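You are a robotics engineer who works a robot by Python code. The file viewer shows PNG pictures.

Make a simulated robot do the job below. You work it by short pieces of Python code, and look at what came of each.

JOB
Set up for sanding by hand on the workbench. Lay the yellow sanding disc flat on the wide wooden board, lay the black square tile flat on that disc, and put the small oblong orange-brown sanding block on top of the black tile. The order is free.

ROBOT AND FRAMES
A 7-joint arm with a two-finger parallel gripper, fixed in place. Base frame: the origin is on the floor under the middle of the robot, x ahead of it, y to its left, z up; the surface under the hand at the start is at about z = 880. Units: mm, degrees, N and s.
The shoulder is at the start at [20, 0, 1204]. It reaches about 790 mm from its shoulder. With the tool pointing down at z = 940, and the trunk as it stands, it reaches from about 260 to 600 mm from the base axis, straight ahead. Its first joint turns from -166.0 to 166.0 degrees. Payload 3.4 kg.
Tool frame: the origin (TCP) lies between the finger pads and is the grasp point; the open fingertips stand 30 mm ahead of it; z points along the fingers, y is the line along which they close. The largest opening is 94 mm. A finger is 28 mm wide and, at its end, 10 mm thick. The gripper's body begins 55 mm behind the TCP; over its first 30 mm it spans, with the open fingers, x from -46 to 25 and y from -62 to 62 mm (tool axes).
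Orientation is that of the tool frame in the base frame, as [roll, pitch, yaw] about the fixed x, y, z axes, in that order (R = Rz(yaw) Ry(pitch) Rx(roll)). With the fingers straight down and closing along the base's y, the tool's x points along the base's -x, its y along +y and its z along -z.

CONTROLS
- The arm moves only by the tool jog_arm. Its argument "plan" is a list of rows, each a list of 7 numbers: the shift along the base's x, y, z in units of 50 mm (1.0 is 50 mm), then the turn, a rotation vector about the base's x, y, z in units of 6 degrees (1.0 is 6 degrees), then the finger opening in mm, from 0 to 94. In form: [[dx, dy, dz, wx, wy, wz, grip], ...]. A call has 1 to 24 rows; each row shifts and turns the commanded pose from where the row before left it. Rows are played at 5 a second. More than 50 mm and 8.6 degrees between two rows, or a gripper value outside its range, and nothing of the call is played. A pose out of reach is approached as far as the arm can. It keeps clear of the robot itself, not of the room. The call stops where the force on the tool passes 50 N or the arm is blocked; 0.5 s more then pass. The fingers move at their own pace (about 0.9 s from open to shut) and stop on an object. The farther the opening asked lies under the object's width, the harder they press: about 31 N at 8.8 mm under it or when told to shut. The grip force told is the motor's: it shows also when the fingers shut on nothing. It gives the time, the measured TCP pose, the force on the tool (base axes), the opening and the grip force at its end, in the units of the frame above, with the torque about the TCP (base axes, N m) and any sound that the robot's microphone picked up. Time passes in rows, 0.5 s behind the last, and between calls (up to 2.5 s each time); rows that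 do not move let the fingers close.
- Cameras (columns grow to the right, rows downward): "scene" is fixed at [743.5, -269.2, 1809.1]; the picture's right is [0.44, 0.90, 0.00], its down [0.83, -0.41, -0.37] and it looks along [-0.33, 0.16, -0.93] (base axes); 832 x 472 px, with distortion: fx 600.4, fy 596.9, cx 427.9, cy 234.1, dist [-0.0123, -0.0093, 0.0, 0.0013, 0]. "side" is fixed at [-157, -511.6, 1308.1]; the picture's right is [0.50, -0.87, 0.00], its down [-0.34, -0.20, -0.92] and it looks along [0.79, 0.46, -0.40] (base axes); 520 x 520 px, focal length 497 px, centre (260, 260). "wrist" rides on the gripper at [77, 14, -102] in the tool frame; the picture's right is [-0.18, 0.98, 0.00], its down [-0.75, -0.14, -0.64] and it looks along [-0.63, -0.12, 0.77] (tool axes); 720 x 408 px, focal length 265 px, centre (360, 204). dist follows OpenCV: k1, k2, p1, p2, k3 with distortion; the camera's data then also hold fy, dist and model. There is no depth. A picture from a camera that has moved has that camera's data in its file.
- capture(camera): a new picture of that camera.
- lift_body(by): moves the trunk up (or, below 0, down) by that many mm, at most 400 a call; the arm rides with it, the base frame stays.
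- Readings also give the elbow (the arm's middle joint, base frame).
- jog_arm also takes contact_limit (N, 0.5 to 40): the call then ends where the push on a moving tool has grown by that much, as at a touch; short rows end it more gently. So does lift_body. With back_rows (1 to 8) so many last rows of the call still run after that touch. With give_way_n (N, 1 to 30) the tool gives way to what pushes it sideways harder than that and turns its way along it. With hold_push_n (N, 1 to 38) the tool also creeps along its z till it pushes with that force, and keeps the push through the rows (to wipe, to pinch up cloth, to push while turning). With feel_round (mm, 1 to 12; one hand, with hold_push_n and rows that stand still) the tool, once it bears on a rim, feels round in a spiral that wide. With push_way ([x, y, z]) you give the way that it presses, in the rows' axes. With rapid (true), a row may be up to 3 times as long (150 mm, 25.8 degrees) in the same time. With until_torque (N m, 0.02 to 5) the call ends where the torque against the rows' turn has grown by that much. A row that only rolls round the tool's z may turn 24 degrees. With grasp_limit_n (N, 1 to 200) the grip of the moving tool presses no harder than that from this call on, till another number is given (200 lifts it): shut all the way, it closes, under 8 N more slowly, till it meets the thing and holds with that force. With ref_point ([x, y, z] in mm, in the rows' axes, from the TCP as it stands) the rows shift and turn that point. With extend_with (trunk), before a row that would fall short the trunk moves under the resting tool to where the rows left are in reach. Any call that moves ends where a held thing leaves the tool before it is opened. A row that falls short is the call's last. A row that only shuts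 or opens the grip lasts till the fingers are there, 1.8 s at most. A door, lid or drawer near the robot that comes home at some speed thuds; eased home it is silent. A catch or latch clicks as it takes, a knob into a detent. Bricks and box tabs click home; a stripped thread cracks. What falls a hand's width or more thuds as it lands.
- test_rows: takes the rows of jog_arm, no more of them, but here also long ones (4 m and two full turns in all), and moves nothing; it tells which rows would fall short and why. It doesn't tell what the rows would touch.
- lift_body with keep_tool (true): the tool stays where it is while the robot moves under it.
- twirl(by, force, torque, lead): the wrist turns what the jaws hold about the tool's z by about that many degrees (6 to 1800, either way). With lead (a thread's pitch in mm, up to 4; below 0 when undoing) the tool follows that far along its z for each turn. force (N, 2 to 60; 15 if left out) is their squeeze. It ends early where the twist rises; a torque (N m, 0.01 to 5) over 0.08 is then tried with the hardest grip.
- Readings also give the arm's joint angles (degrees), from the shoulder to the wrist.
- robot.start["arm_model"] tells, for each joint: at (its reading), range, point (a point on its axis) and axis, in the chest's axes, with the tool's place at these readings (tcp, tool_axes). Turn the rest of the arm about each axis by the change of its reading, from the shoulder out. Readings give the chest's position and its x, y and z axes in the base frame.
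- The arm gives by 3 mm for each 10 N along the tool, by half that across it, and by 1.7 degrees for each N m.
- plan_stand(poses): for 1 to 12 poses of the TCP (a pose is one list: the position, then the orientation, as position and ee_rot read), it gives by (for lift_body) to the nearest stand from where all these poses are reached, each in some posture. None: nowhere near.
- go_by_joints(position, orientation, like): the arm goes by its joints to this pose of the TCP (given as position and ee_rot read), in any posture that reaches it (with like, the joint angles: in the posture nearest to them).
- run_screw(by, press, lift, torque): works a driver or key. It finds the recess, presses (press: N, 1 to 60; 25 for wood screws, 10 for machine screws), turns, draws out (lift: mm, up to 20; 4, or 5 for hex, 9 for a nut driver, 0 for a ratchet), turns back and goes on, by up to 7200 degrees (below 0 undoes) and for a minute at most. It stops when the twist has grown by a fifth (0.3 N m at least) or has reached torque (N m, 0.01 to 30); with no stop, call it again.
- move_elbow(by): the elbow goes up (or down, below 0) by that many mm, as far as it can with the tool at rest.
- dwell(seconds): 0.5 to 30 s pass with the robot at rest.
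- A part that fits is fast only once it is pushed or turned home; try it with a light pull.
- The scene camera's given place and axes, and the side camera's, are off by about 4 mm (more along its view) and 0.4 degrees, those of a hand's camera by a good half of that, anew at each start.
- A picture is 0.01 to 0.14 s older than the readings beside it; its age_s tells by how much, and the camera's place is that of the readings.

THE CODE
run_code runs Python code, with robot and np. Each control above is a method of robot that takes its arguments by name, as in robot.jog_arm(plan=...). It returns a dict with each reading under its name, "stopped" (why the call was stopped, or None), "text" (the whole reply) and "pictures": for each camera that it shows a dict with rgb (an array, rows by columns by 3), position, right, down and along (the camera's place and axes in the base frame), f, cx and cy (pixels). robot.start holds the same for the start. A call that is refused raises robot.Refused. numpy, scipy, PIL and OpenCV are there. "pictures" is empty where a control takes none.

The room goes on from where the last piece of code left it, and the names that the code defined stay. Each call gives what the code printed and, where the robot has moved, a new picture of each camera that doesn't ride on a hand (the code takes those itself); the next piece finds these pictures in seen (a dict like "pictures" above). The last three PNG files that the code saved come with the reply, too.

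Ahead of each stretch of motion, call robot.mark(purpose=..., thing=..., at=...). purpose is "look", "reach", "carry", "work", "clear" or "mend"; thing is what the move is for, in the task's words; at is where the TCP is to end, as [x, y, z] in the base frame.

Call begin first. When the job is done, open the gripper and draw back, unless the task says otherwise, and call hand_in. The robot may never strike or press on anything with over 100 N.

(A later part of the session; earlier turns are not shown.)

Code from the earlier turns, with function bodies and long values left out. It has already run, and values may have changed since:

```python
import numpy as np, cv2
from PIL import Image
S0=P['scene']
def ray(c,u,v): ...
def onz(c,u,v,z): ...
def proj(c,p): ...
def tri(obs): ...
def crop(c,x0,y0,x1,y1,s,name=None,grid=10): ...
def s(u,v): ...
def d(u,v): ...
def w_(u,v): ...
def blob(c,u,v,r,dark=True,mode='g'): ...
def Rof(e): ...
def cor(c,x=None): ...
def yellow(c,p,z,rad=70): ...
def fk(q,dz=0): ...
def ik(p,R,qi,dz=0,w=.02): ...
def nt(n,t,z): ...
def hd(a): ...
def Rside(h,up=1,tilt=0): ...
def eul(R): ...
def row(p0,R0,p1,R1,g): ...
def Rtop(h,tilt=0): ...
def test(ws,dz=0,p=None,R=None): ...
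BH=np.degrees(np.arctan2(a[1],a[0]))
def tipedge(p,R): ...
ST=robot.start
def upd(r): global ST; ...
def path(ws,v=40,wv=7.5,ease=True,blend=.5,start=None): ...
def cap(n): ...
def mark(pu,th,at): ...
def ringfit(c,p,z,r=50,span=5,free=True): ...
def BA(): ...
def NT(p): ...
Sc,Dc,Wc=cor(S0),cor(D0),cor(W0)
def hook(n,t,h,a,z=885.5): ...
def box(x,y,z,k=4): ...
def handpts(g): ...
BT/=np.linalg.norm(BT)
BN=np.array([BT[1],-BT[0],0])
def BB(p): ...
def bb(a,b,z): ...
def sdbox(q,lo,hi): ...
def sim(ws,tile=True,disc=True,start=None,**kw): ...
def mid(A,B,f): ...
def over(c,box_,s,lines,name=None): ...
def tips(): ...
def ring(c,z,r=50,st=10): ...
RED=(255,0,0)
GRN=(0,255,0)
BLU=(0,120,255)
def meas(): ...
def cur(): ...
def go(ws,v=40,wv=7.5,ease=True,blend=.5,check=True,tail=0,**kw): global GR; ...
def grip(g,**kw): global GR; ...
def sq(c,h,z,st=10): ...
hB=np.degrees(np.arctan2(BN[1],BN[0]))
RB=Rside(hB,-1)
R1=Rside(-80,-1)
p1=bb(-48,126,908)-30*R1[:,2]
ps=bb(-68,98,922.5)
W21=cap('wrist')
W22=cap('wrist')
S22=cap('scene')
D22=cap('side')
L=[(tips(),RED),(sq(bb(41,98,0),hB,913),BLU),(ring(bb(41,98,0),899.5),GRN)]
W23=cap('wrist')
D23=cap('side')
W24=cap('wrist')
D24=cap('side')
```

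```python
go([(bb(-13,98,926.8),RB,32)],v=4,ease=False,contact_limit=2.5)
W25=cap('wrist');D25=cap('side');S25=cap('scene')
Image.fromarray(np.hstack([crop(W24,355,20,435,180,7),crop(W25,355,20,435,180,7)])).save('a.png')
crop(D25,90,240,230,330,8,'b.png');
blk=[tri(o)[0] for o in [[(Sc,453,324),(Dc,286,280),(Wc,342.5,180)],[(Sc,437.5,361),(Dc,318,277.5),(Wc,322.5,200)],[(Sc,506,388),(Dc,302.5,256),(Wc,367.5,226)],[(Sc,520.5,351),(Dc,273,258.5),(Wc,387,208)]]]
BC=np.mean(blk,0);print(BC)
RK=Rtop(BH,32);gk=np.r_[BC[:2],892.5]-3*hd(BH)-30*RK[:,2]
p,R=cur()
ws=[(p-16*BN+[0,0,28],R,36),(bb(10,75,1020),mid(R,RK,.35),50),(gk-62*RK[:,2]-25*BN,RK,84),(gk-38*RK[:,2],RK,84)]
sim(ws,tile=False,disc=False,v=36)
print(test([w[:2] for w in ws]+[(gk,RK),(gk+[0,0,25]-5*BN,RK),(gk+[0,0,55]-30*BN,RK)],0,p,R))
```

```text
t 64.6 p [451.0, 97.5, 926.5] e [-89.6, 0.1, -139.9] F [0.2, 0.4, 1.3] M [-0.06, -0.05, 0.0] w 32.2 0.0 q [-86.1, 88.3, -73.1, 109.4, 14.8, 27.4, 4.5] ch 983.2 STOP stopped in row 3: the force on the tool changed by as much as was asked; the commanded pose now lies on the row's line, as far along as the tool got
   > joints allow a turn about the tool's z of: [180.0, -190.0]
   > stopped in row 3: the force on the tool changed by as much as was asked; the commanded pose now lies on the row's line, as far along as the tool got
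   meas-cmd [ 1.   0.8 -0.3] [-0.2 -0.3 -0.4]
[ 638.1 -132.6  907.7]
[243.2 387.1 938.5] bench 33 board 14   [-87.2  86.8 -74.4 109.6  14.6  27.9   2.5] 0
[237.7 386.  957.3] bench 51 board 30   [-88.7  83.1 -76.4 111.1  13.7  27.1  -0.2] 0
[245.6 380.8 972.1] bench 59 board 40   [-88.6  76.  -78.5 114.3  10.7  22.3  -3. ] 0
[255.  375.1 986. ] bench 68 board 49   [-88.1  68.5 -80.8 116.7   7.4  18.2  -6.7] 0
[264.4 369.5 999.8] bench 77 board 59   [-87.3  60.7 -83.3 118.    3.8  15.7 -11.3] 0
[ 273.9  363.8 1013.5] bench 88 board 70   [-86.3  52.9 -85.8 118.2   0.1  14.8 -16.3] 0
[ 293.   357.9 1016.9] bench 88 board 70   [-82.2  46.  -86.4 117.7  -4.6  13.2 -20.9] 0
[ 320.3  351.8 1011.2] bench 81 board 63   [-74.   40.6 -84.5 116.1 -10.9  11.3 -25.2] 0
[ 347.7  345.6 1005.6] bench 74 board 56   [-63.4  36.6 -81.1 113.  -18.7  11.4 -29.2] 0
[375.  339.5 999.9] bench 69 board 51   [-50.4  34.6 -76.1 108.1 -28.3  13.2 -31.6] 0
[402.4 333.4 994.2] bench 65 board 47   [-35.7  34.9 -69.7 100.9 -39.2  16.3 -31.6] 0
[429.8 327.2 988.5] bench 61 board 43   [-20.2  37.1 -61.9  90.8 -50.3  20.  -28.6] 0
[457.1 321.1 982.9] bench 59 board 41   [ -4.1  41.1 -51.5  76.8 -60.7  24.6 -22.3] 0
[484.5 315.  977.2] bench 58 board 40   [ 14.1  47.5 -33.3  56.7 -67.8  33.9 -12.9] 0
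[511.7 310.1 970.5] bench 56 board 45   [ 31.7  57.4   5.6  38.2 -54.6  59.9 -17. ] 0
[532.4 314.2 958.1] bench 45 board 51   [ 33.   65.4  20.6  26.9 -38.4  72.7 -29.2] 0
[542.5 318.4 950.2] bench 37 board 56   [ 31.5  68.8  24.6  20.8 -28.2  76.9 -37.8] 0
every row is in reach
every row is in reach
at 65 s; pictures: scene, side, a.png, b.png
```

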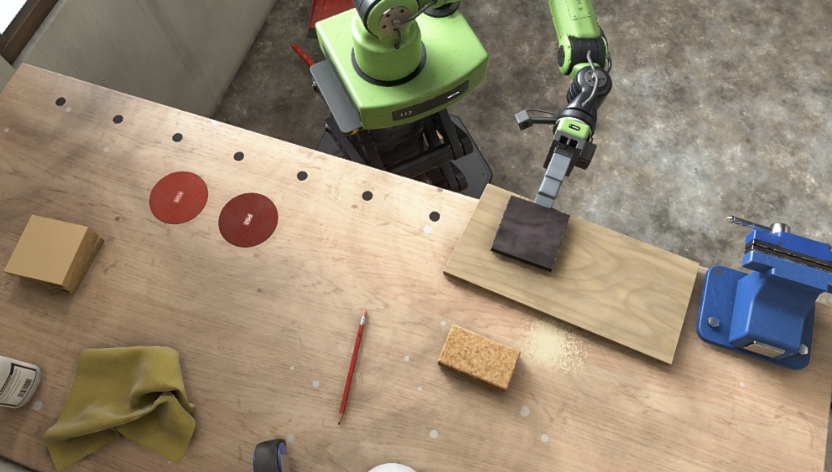

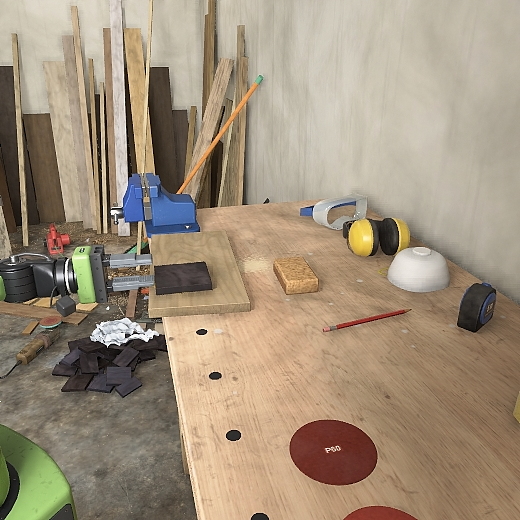

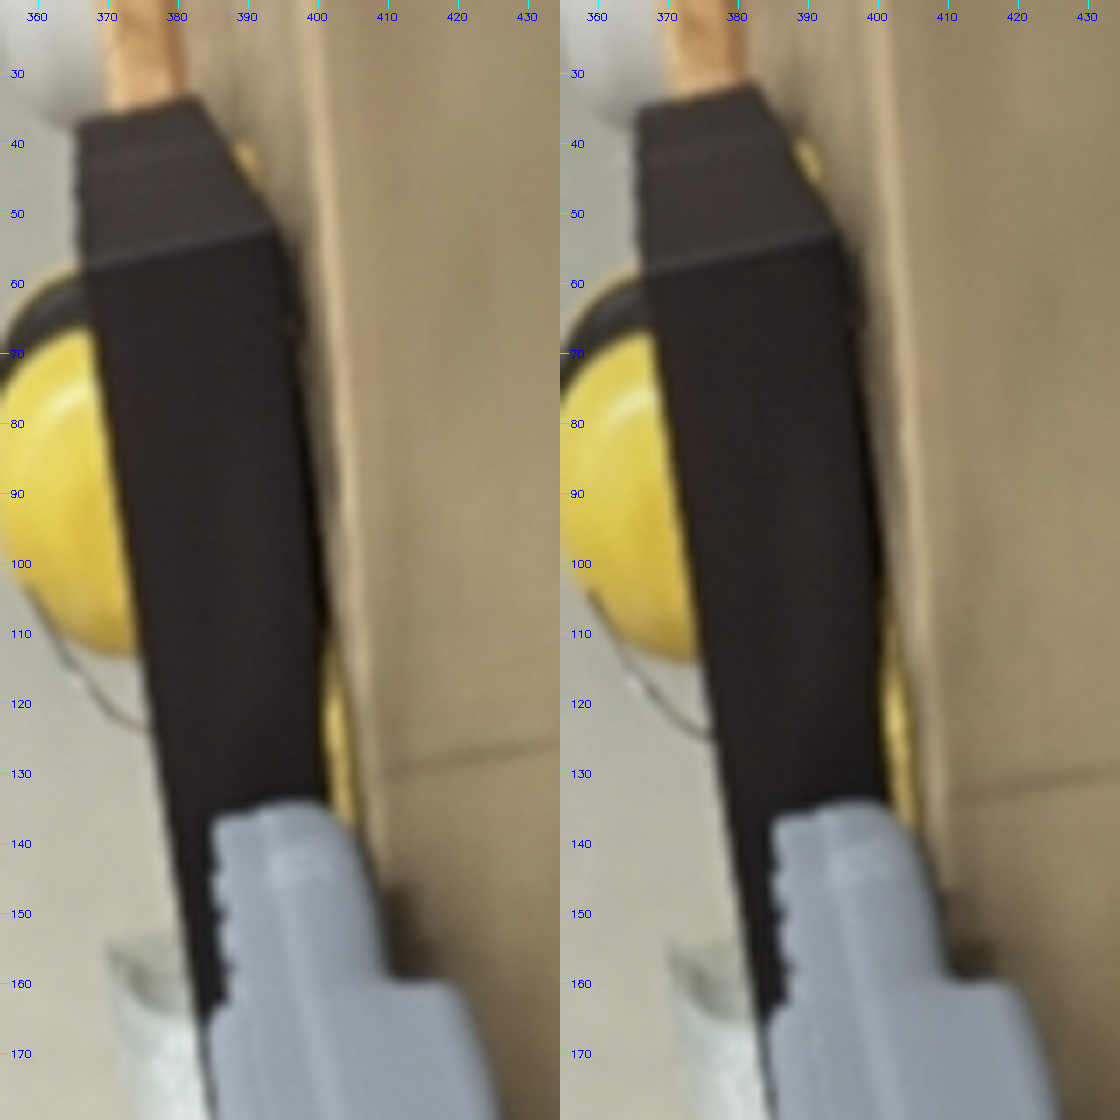

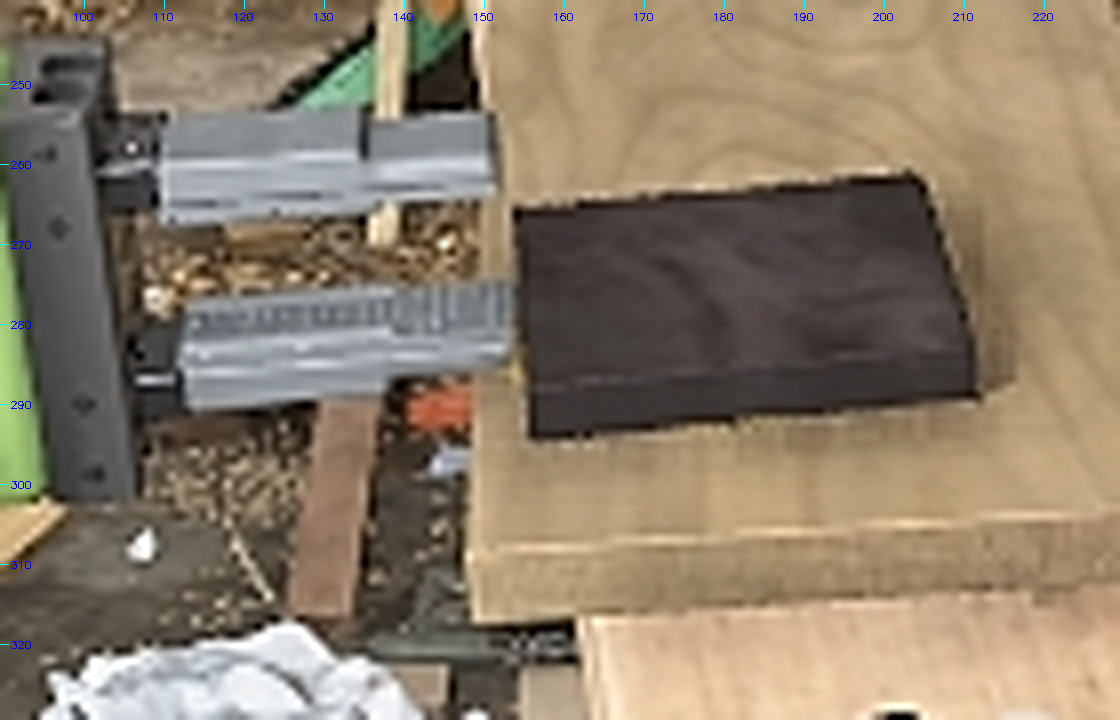

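```python
mark('reach','orange-brown sanding block',gk)
ws=[(p-18*BN+[0,0,28],R,36),(bb(10,75,1025),mid(R,RK,.35),50),(gk-66*RK[:,2]-25*BN,RK,84),(gk-38*RK[:,2],RK,84)]
go(ws,v=32,wv=7)
W26=cap('wrist');D26=cap('side');S26=cap('scene')
crop(W26,0,0,720,408,2,'w.png',40);crop(D26,130,230,260,330,8,'b.png');crop(S26,470,170,600,290,8,'c.png');
```

```text
t 69.0 p [608.1, -158.6, 947.8] e [-179.9, 32.0, -138.9] F [-0.5, -0.3, 0.1] M [0.01, -0.01, -0.02] w 84.4 0.1 q [31.8, 69.4, 23.2, 19.8, -34.9, 76.6, -31.9] ch 983.1  
   > joints allow a turn about the tool's z of: [260.0, -140.0]
   meas-cmd [-0.7 -0.2 -2.4] [-0.1 -0.1 -0.3]
at 69 s; pictures: scene, side, w.png, b.png, c.png
```

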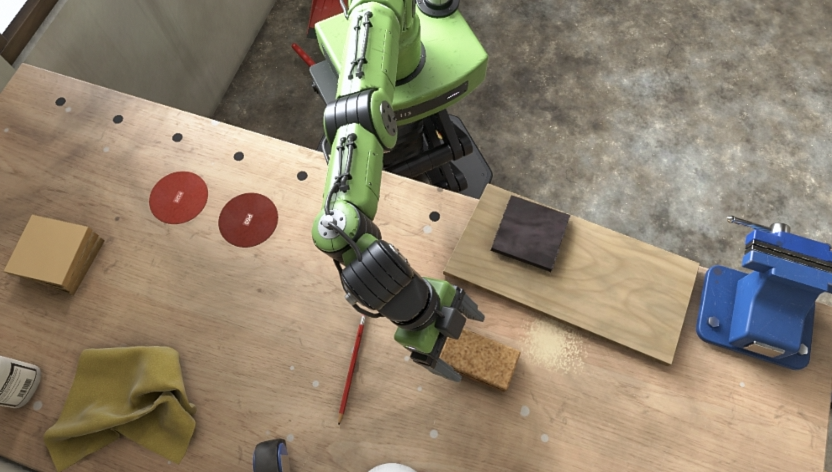

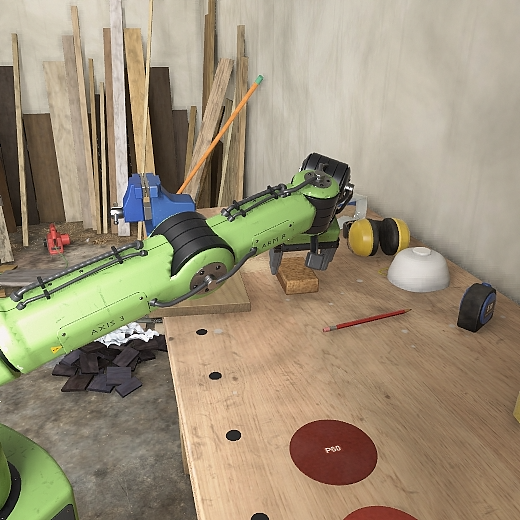

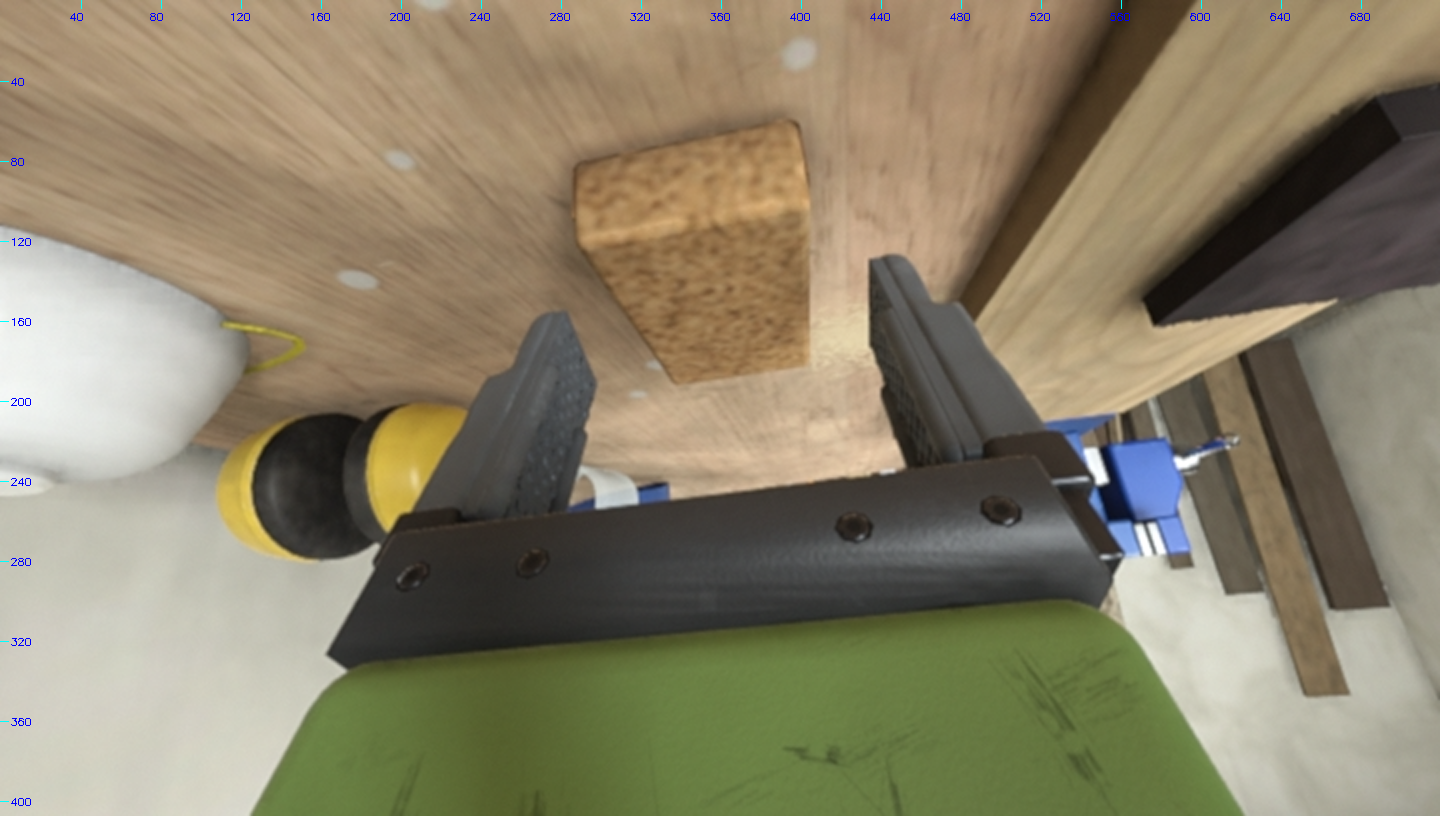

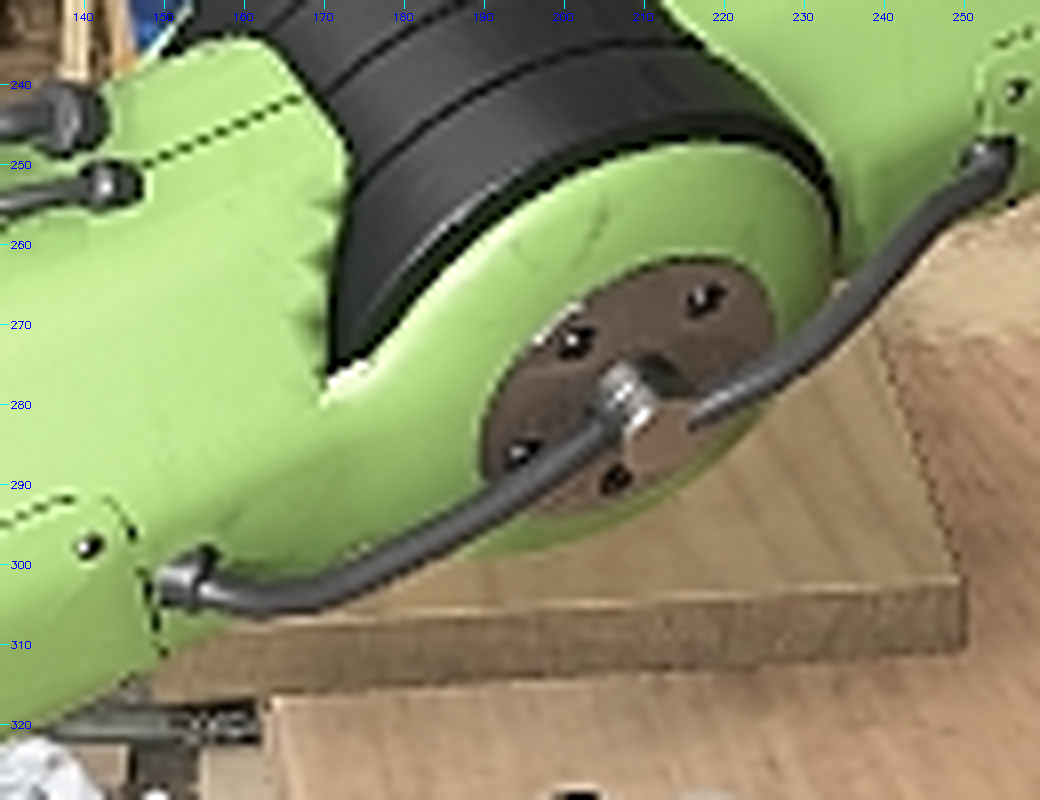

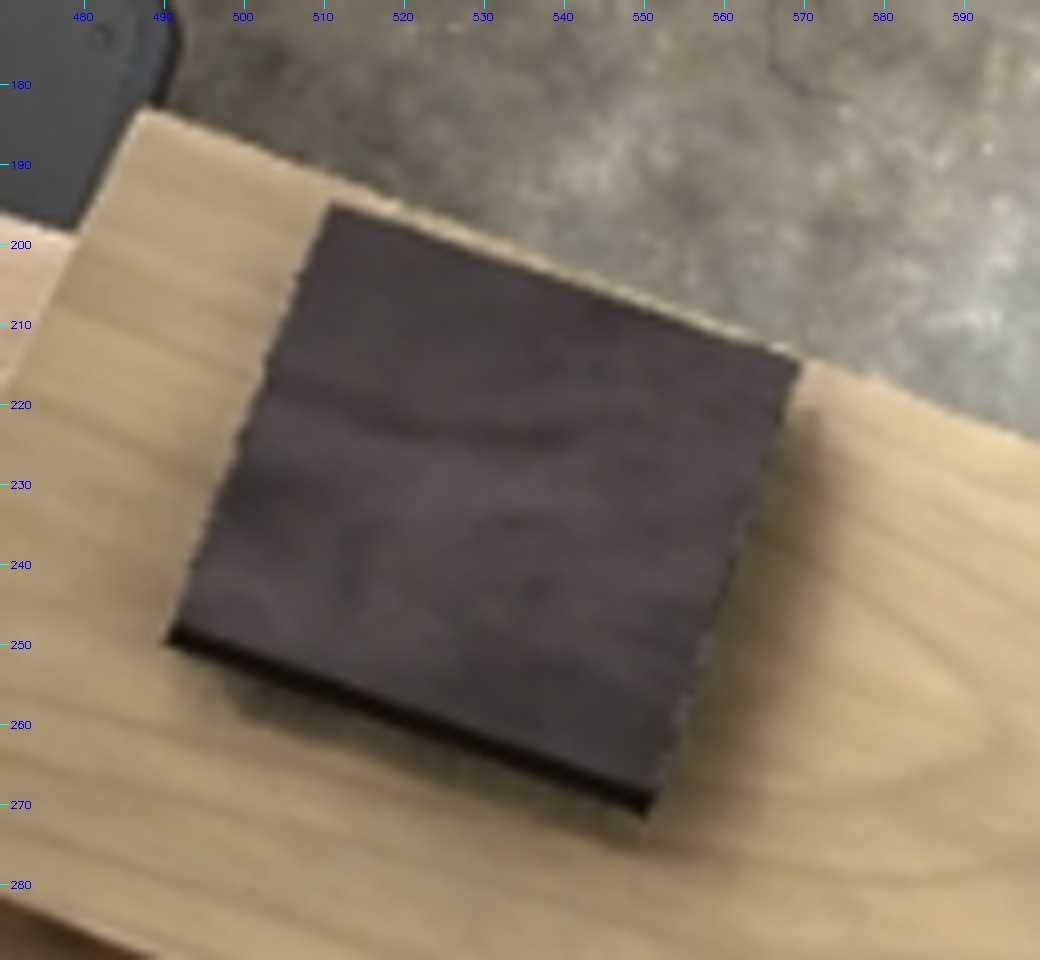

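```python
c=cor(W26);bw=[onz(c,*u,908) for u in[(289,123),(405,102),(404,182),(336,192)]];print(bw,np.mean(bw,0))
TL3=[onz(cor(S26),*u,913) for u in[(511,194.5),(569.7,215.3),(551.5,269),(491,247.2)]];TC3=np.mean(TL3,0)
a=TL3[1]+TL3[2]-TL3[0]-TL3[3];TH=np.degrees(np.arctan2(a[1],a[0]));print([BB(q) for q in TL3],TC3,TH)
assert np.linalg.norm(np.mean(bw,0)-BC)<5
gk=gk+[0,0,1.5]
go([(gk,RK,80)],v=13)
grip(50)
assert 55<ST['width']<66
relK=RK.T@(np.r_[BC[:2],880.3]-gk);RL=Rtop(TH,32);pk=np.r_[TC3[:2],913.8]-RL@relK
mark('carry','orange-brown sanding block',pk)
W27=cap('wrist')
go([(gk+[0,0,30]-6*BN,RK,50),(gk+[0,0,62]-45*BN,RK,50),(pk+[0,0,28]+12*BN,RL,50),(pk+[0,0,7],RL,50)],v=28)
W28=cap('wrist');D28=cap('side');S28=cap('scene')
crop(W28,0,0,720,408,2,'w.png',40);crop(D28,130,220,260,330,8,'b.png');crop(S28,470,170,600,290,8,'c.png');
```

```text
[array([ 620.1, -190.7,  908. ]), array([ 581.7, -146. ,  908. ]), array([659.5, -79. , 908. ]), array([ 698.1, -124. ,  908. ])] [ 639.8 -134.9  908. ]
[array([ 12.6,  44.2, 913. ]), array([ 10.3, 143.8, 913. ]), array([108.4, 146.5, 913. ]), array([111.5,  47.2, 913. ])] [500.5  33.6 913. ] 42.017694935135886
t 71.0 p [622.6, -144.2, 918.0] e [179.8, 31.8, -139.0] F [-0.6, 0.2, -0.2] M [-0.01, 0.03, 0.02] w 80.3 0.0 q [29.1, 72.7, 21.4, 18.7, -32.1, 73.7, -33.9] ch 983.0  
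   > joints allow a turn about the tool's z of: [260.0, -140.0]
   meas-cmd [-1.3  0.9 -1.4] [-0.   0.3 -0.2]
t 71.8 p [622.5, -144.6, 918.2] e [179.7, 31.9, -139.1] F [-0.3, -0.3, 0.9] M [-0.01, -0.02, 0.0] w 64.5 31.2 q [29.1, 72.7, 21.6, 18.6, -31.7, 73.9, -34.3] ch 983.0  
   > mean force: [0.12, 0.42, -0.11]
   > joints allow a turn about the tool's z of: [260.0, -140.0]
t 75.4 p [486.2, 22.6, 958.8] e [-179.9, 31.9, -138.4] F [-0.6, -0.6, -0.2] M [0.0, 0.01, 0.03] w 64.6 30.9 q [-16.1, 32.7, -48.9, 99.7, -59.8, 22.5, -24.6] ch 983.3  
   > joints allow a turn about the tool's z of: [200.0, -150.0]
   meas-cmd [-0.2  1.7 -1.1] [-0.1  0.  -0.5]
at 75 s; pictures: scene, side, w.png, b.png, c.png
```

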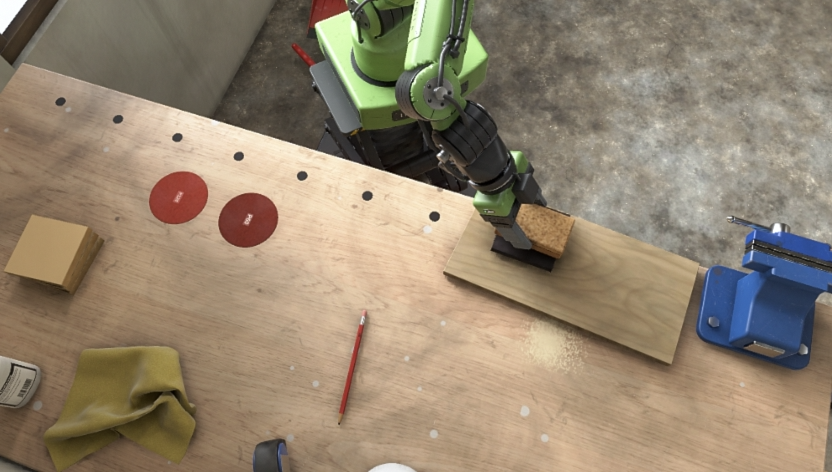

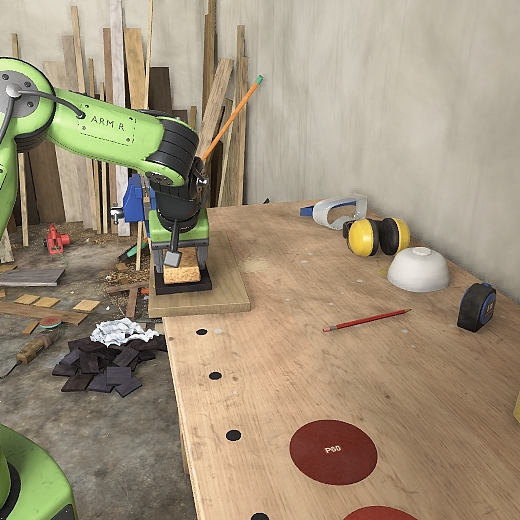

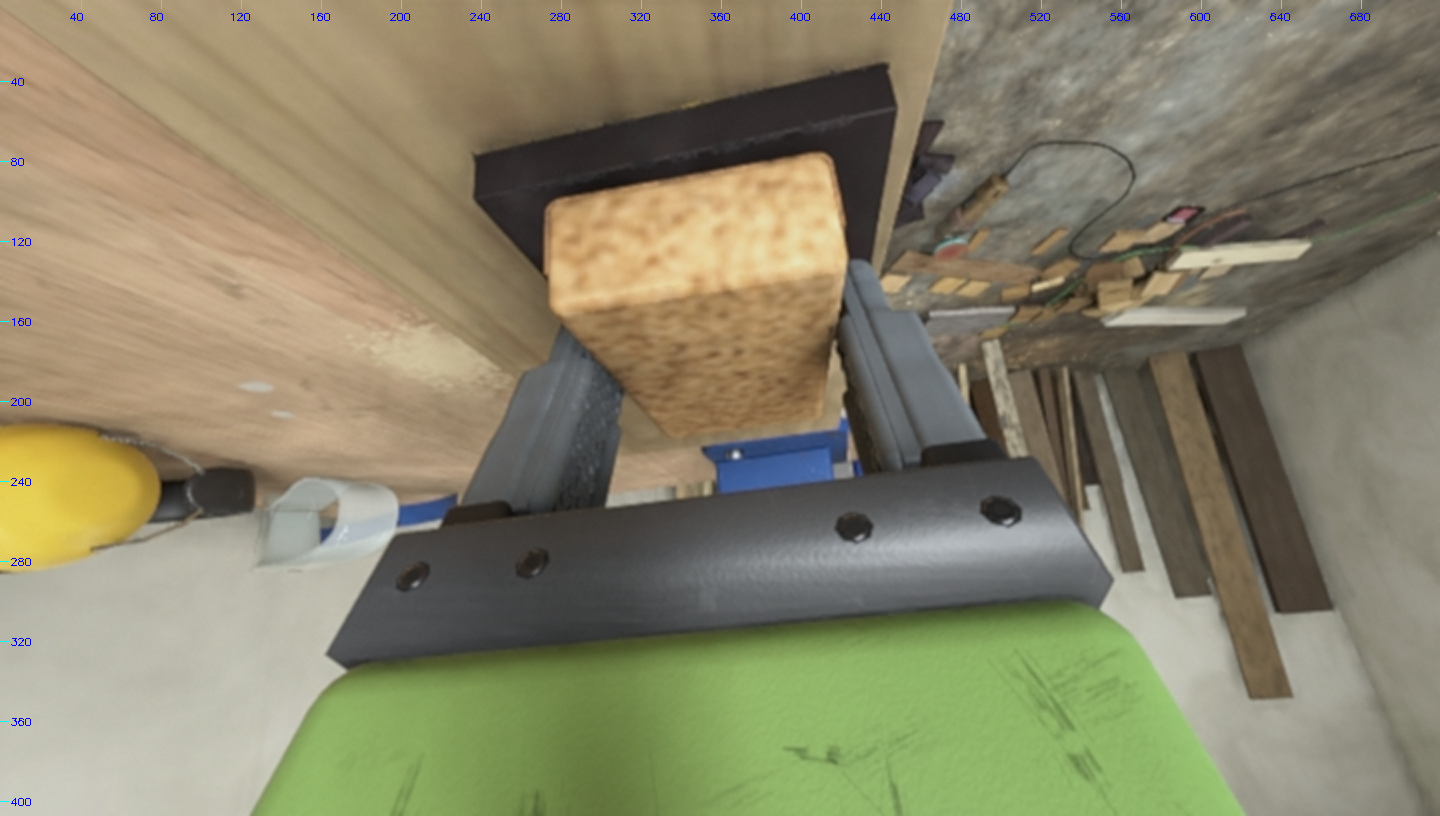

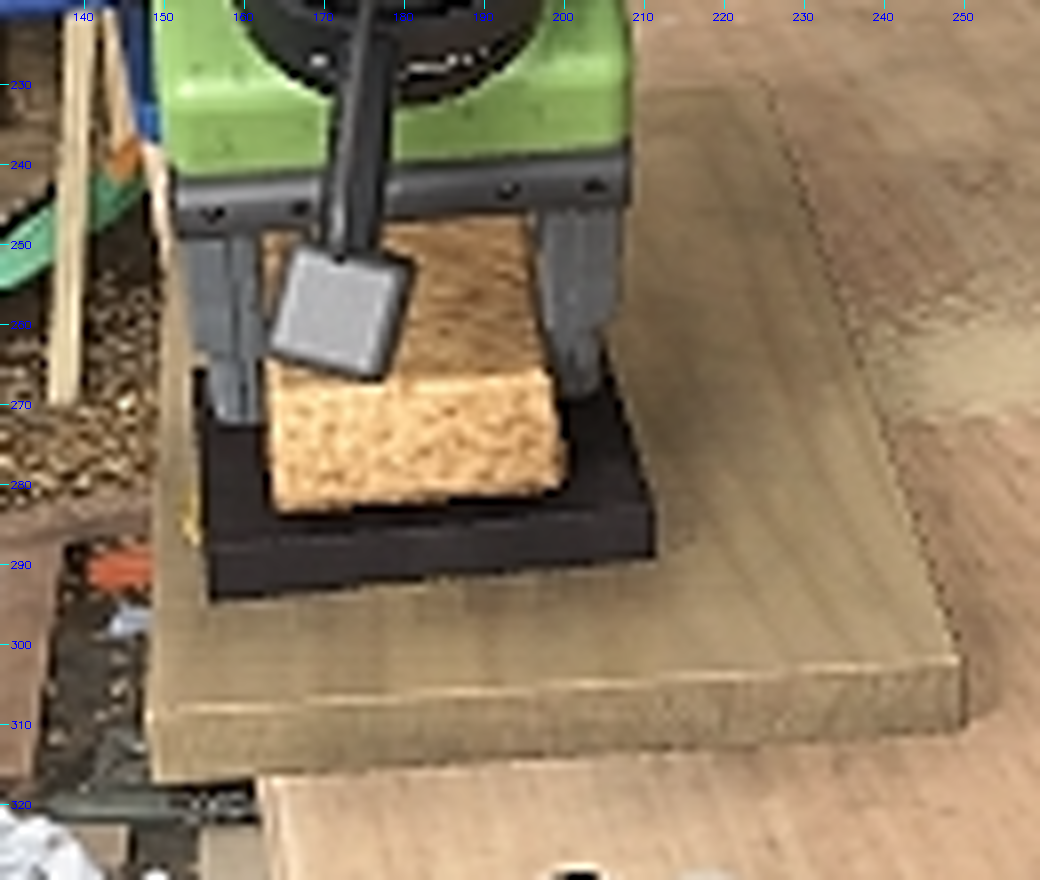

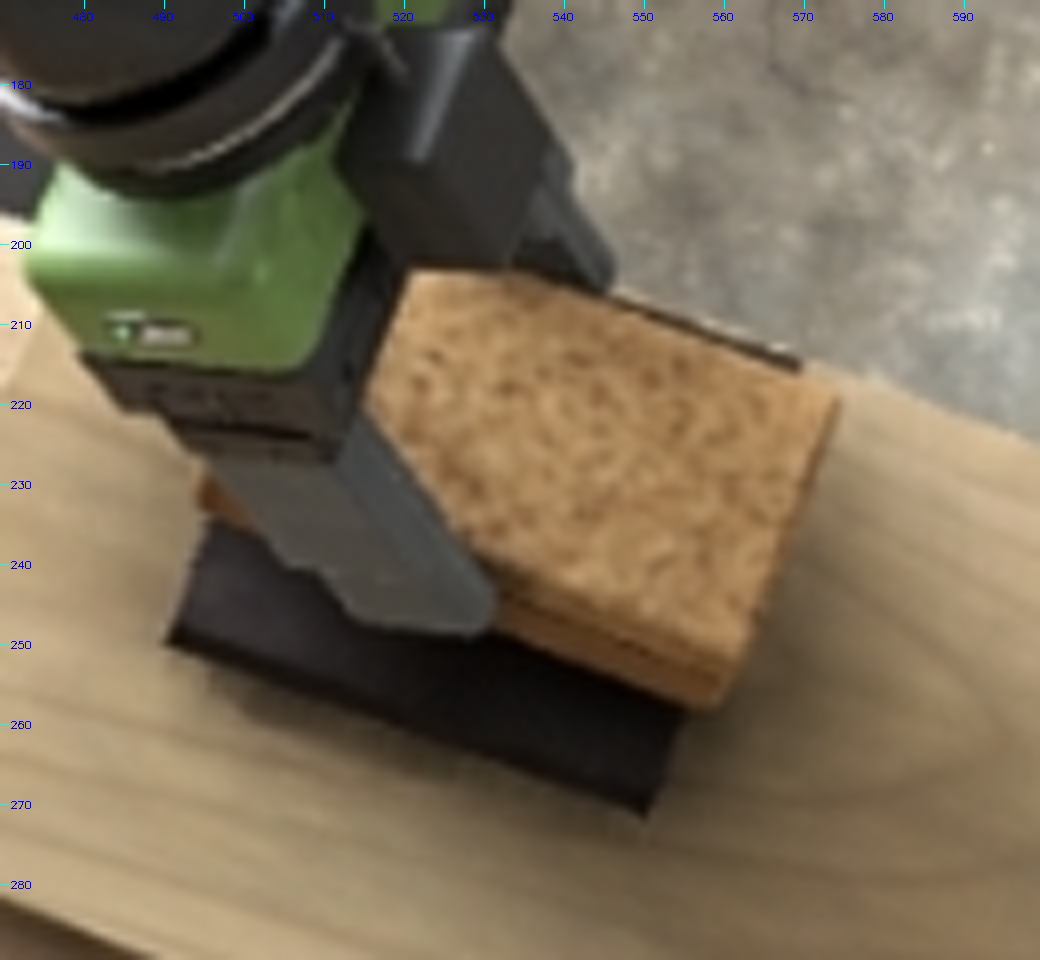

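```python
go([(pk+1.5*BN+[0,0,-.6],RL,50)],v=2.5,ease=False,contact_limit=3)
p,R=cur();pf=p-50*R[:,2]+[0,0,100]-45*BT
mark('clear','orange-brown sanding block',pf)
grip(88)
go([(p-45*R[:,2],R,94),(pf,R,94)],v=28)
W29=cap('wrist');D29=cap('side');S29=cap('scene')
crop(W29,200,40,560,244,4,'w.png',40);crop(D29,130,220,260,330,8,'b.png')
dif=np.abs(cv2.GaussianBlur(S29['rgb'],(0,0),1).astype(int)-cv2.GaussianBlur(S0['rgb'],(0,0),1).astype(int)).max(2)
Image.fromarray(np.clip(dif*4,0,255).astype(np.uint8)).save('c.png')
```

```text
t 76.6 p [487.8, 21.1, 951.8] e [180.0, 32.0, -138.4] F [0.1, 0.5, 0.9] M [0.11, 0.02, 0.0] w 64.6 30.8 q [-15.5, 33.7, -48.6, 100.2, -59.8, 21.3, -25.6] ch 983.3  
   > joints allow a turn about the tool's z of: [200.0, -150.0]
   meas-cmd [ 0.4  1.3 -0.5] [ 0.   0.  -0.4]
t 77.3 p [487.4, 21.3, 951.5] e [180.0, 32.0, -138.4] F [0.6, 0.4, 0.7] M [0.0, 0.0, -0.02] w 87.7 0.0 q [-15.6, 33.6, -48.7, 100.3, -59.8, 21.3, -25.6] ch 983.3  
   > mean force: [-0.24, -0.08, 0.32]
   > joints allow a turn about the tool's z of: [200.0, -150.0]
t 79.3 p [432.8, -26.8, 1092.4] e [179.9, 31.8, -138.4] F [-0.1, 0.0, -0.4] M [-0.01, -0.01, 0.03] w 93.6 0.1 q [0.7, 17.8, -38.5, 85.7, -71.9, 45.1, -10.7] ch 983.8  
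   > joints allow a turn about the tool's z of: [190.0, -160.0]
   meas-cmd [-0.7  0.4 -2.3] [-0.1  0.2 -0.4]
at 79 s; pictures: scene, side, w.png, b.png, c.png
```

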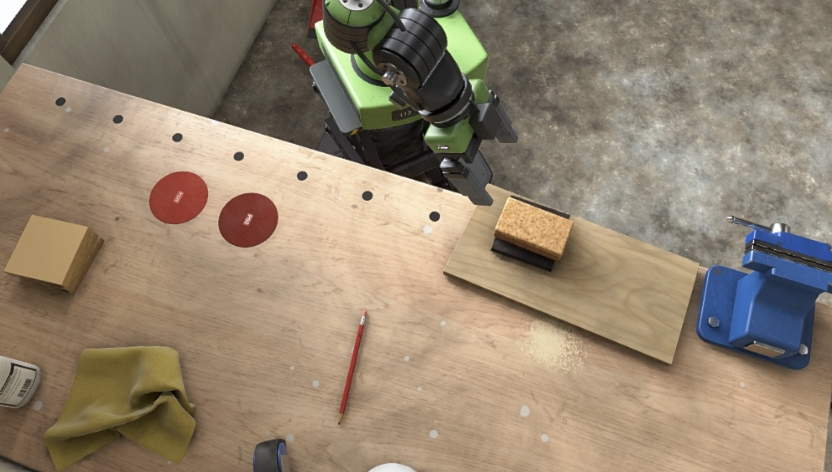

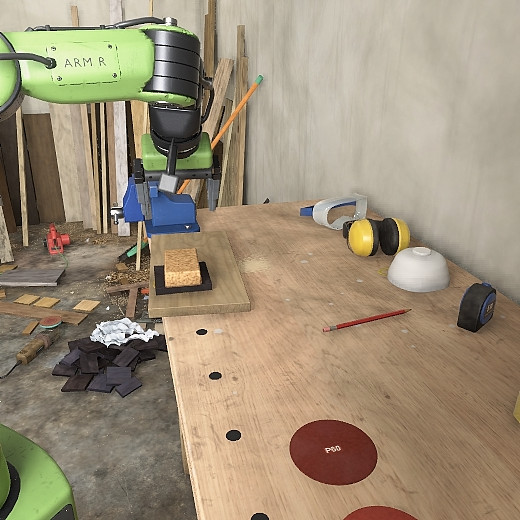

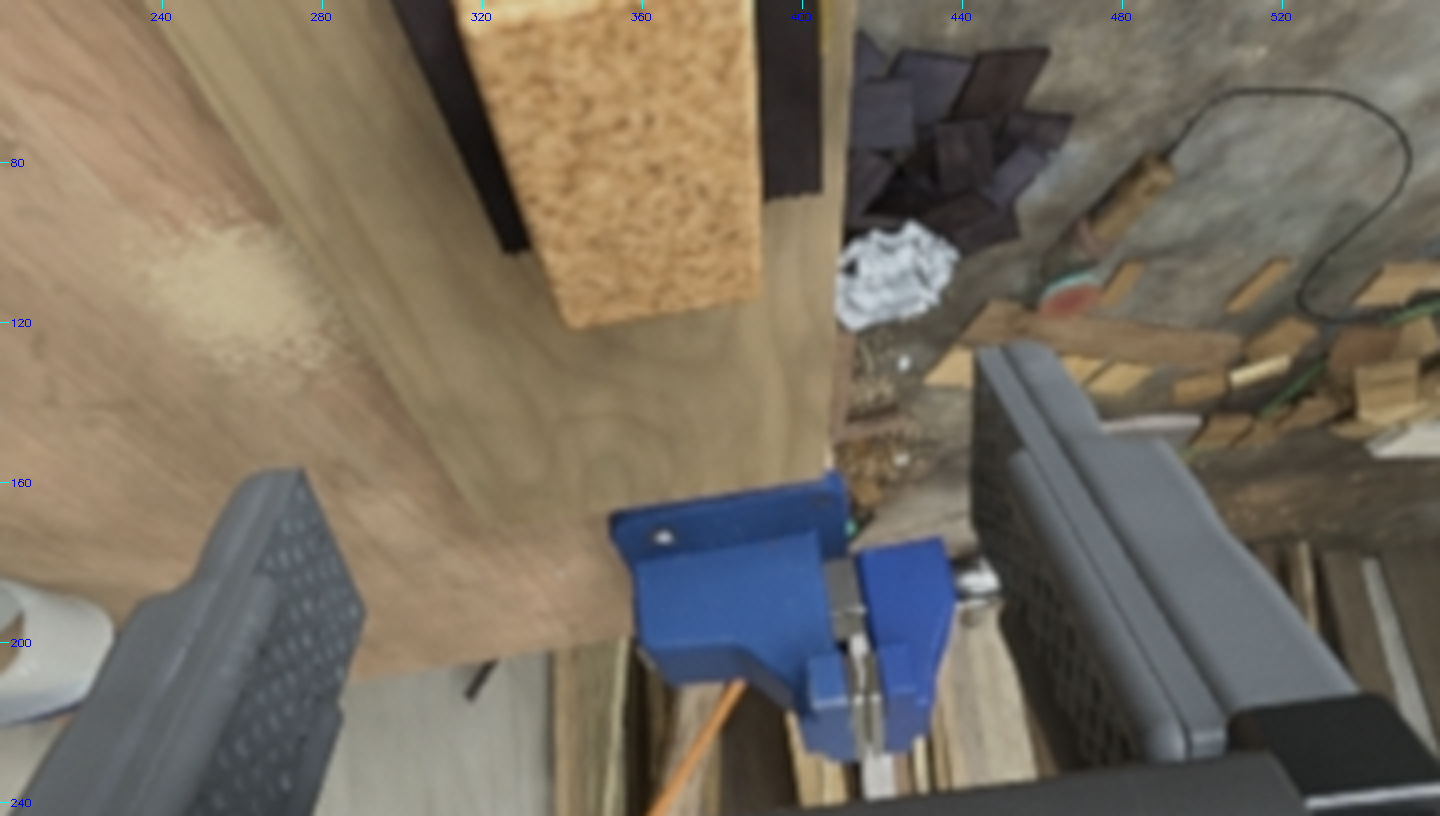

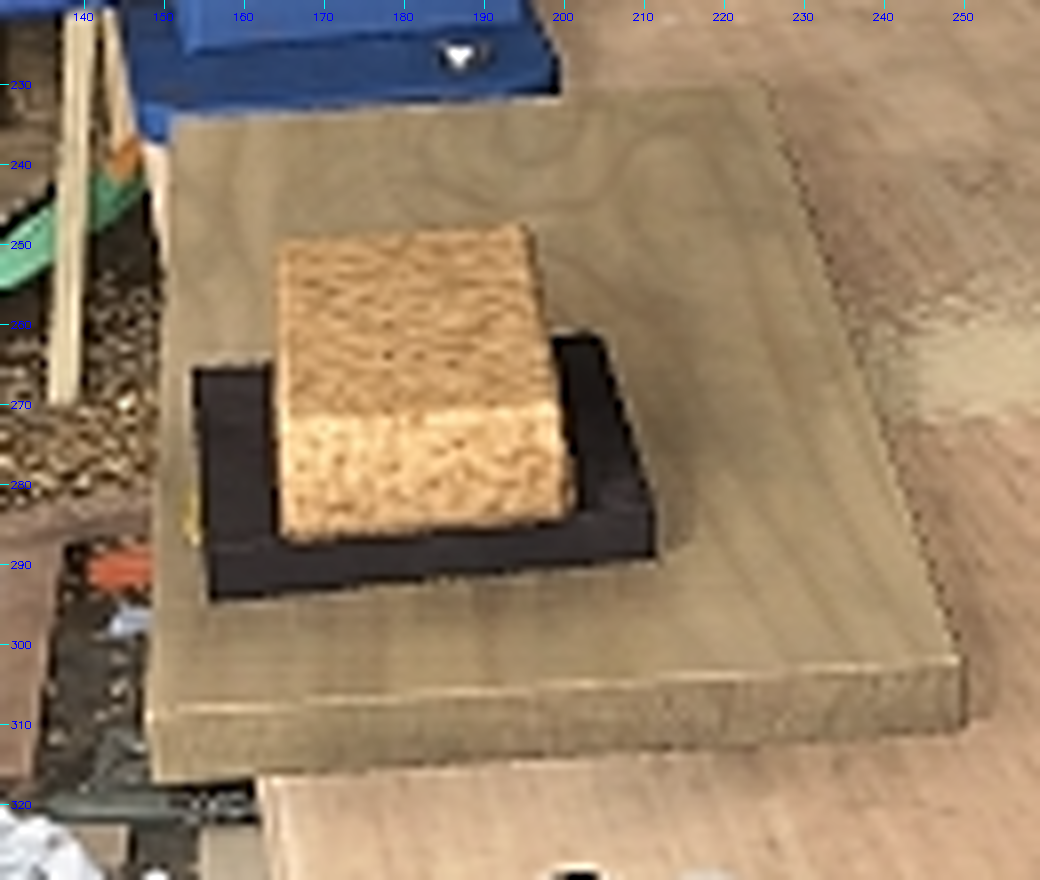

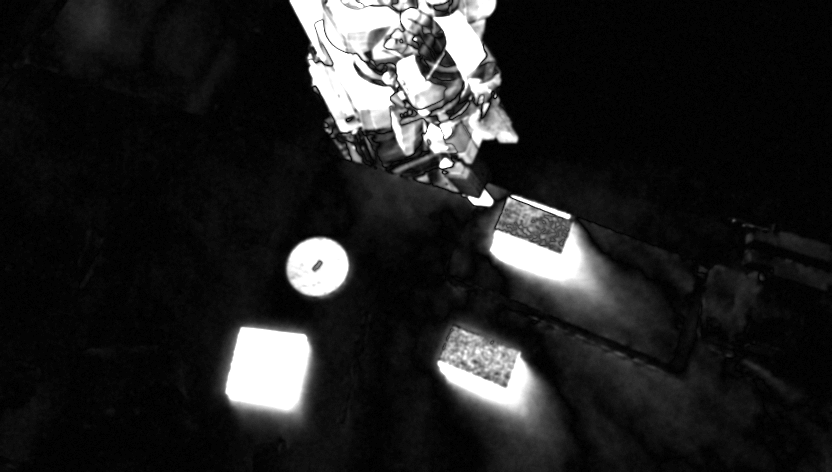

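Request:
hand_in()

```text
Handed in.
```

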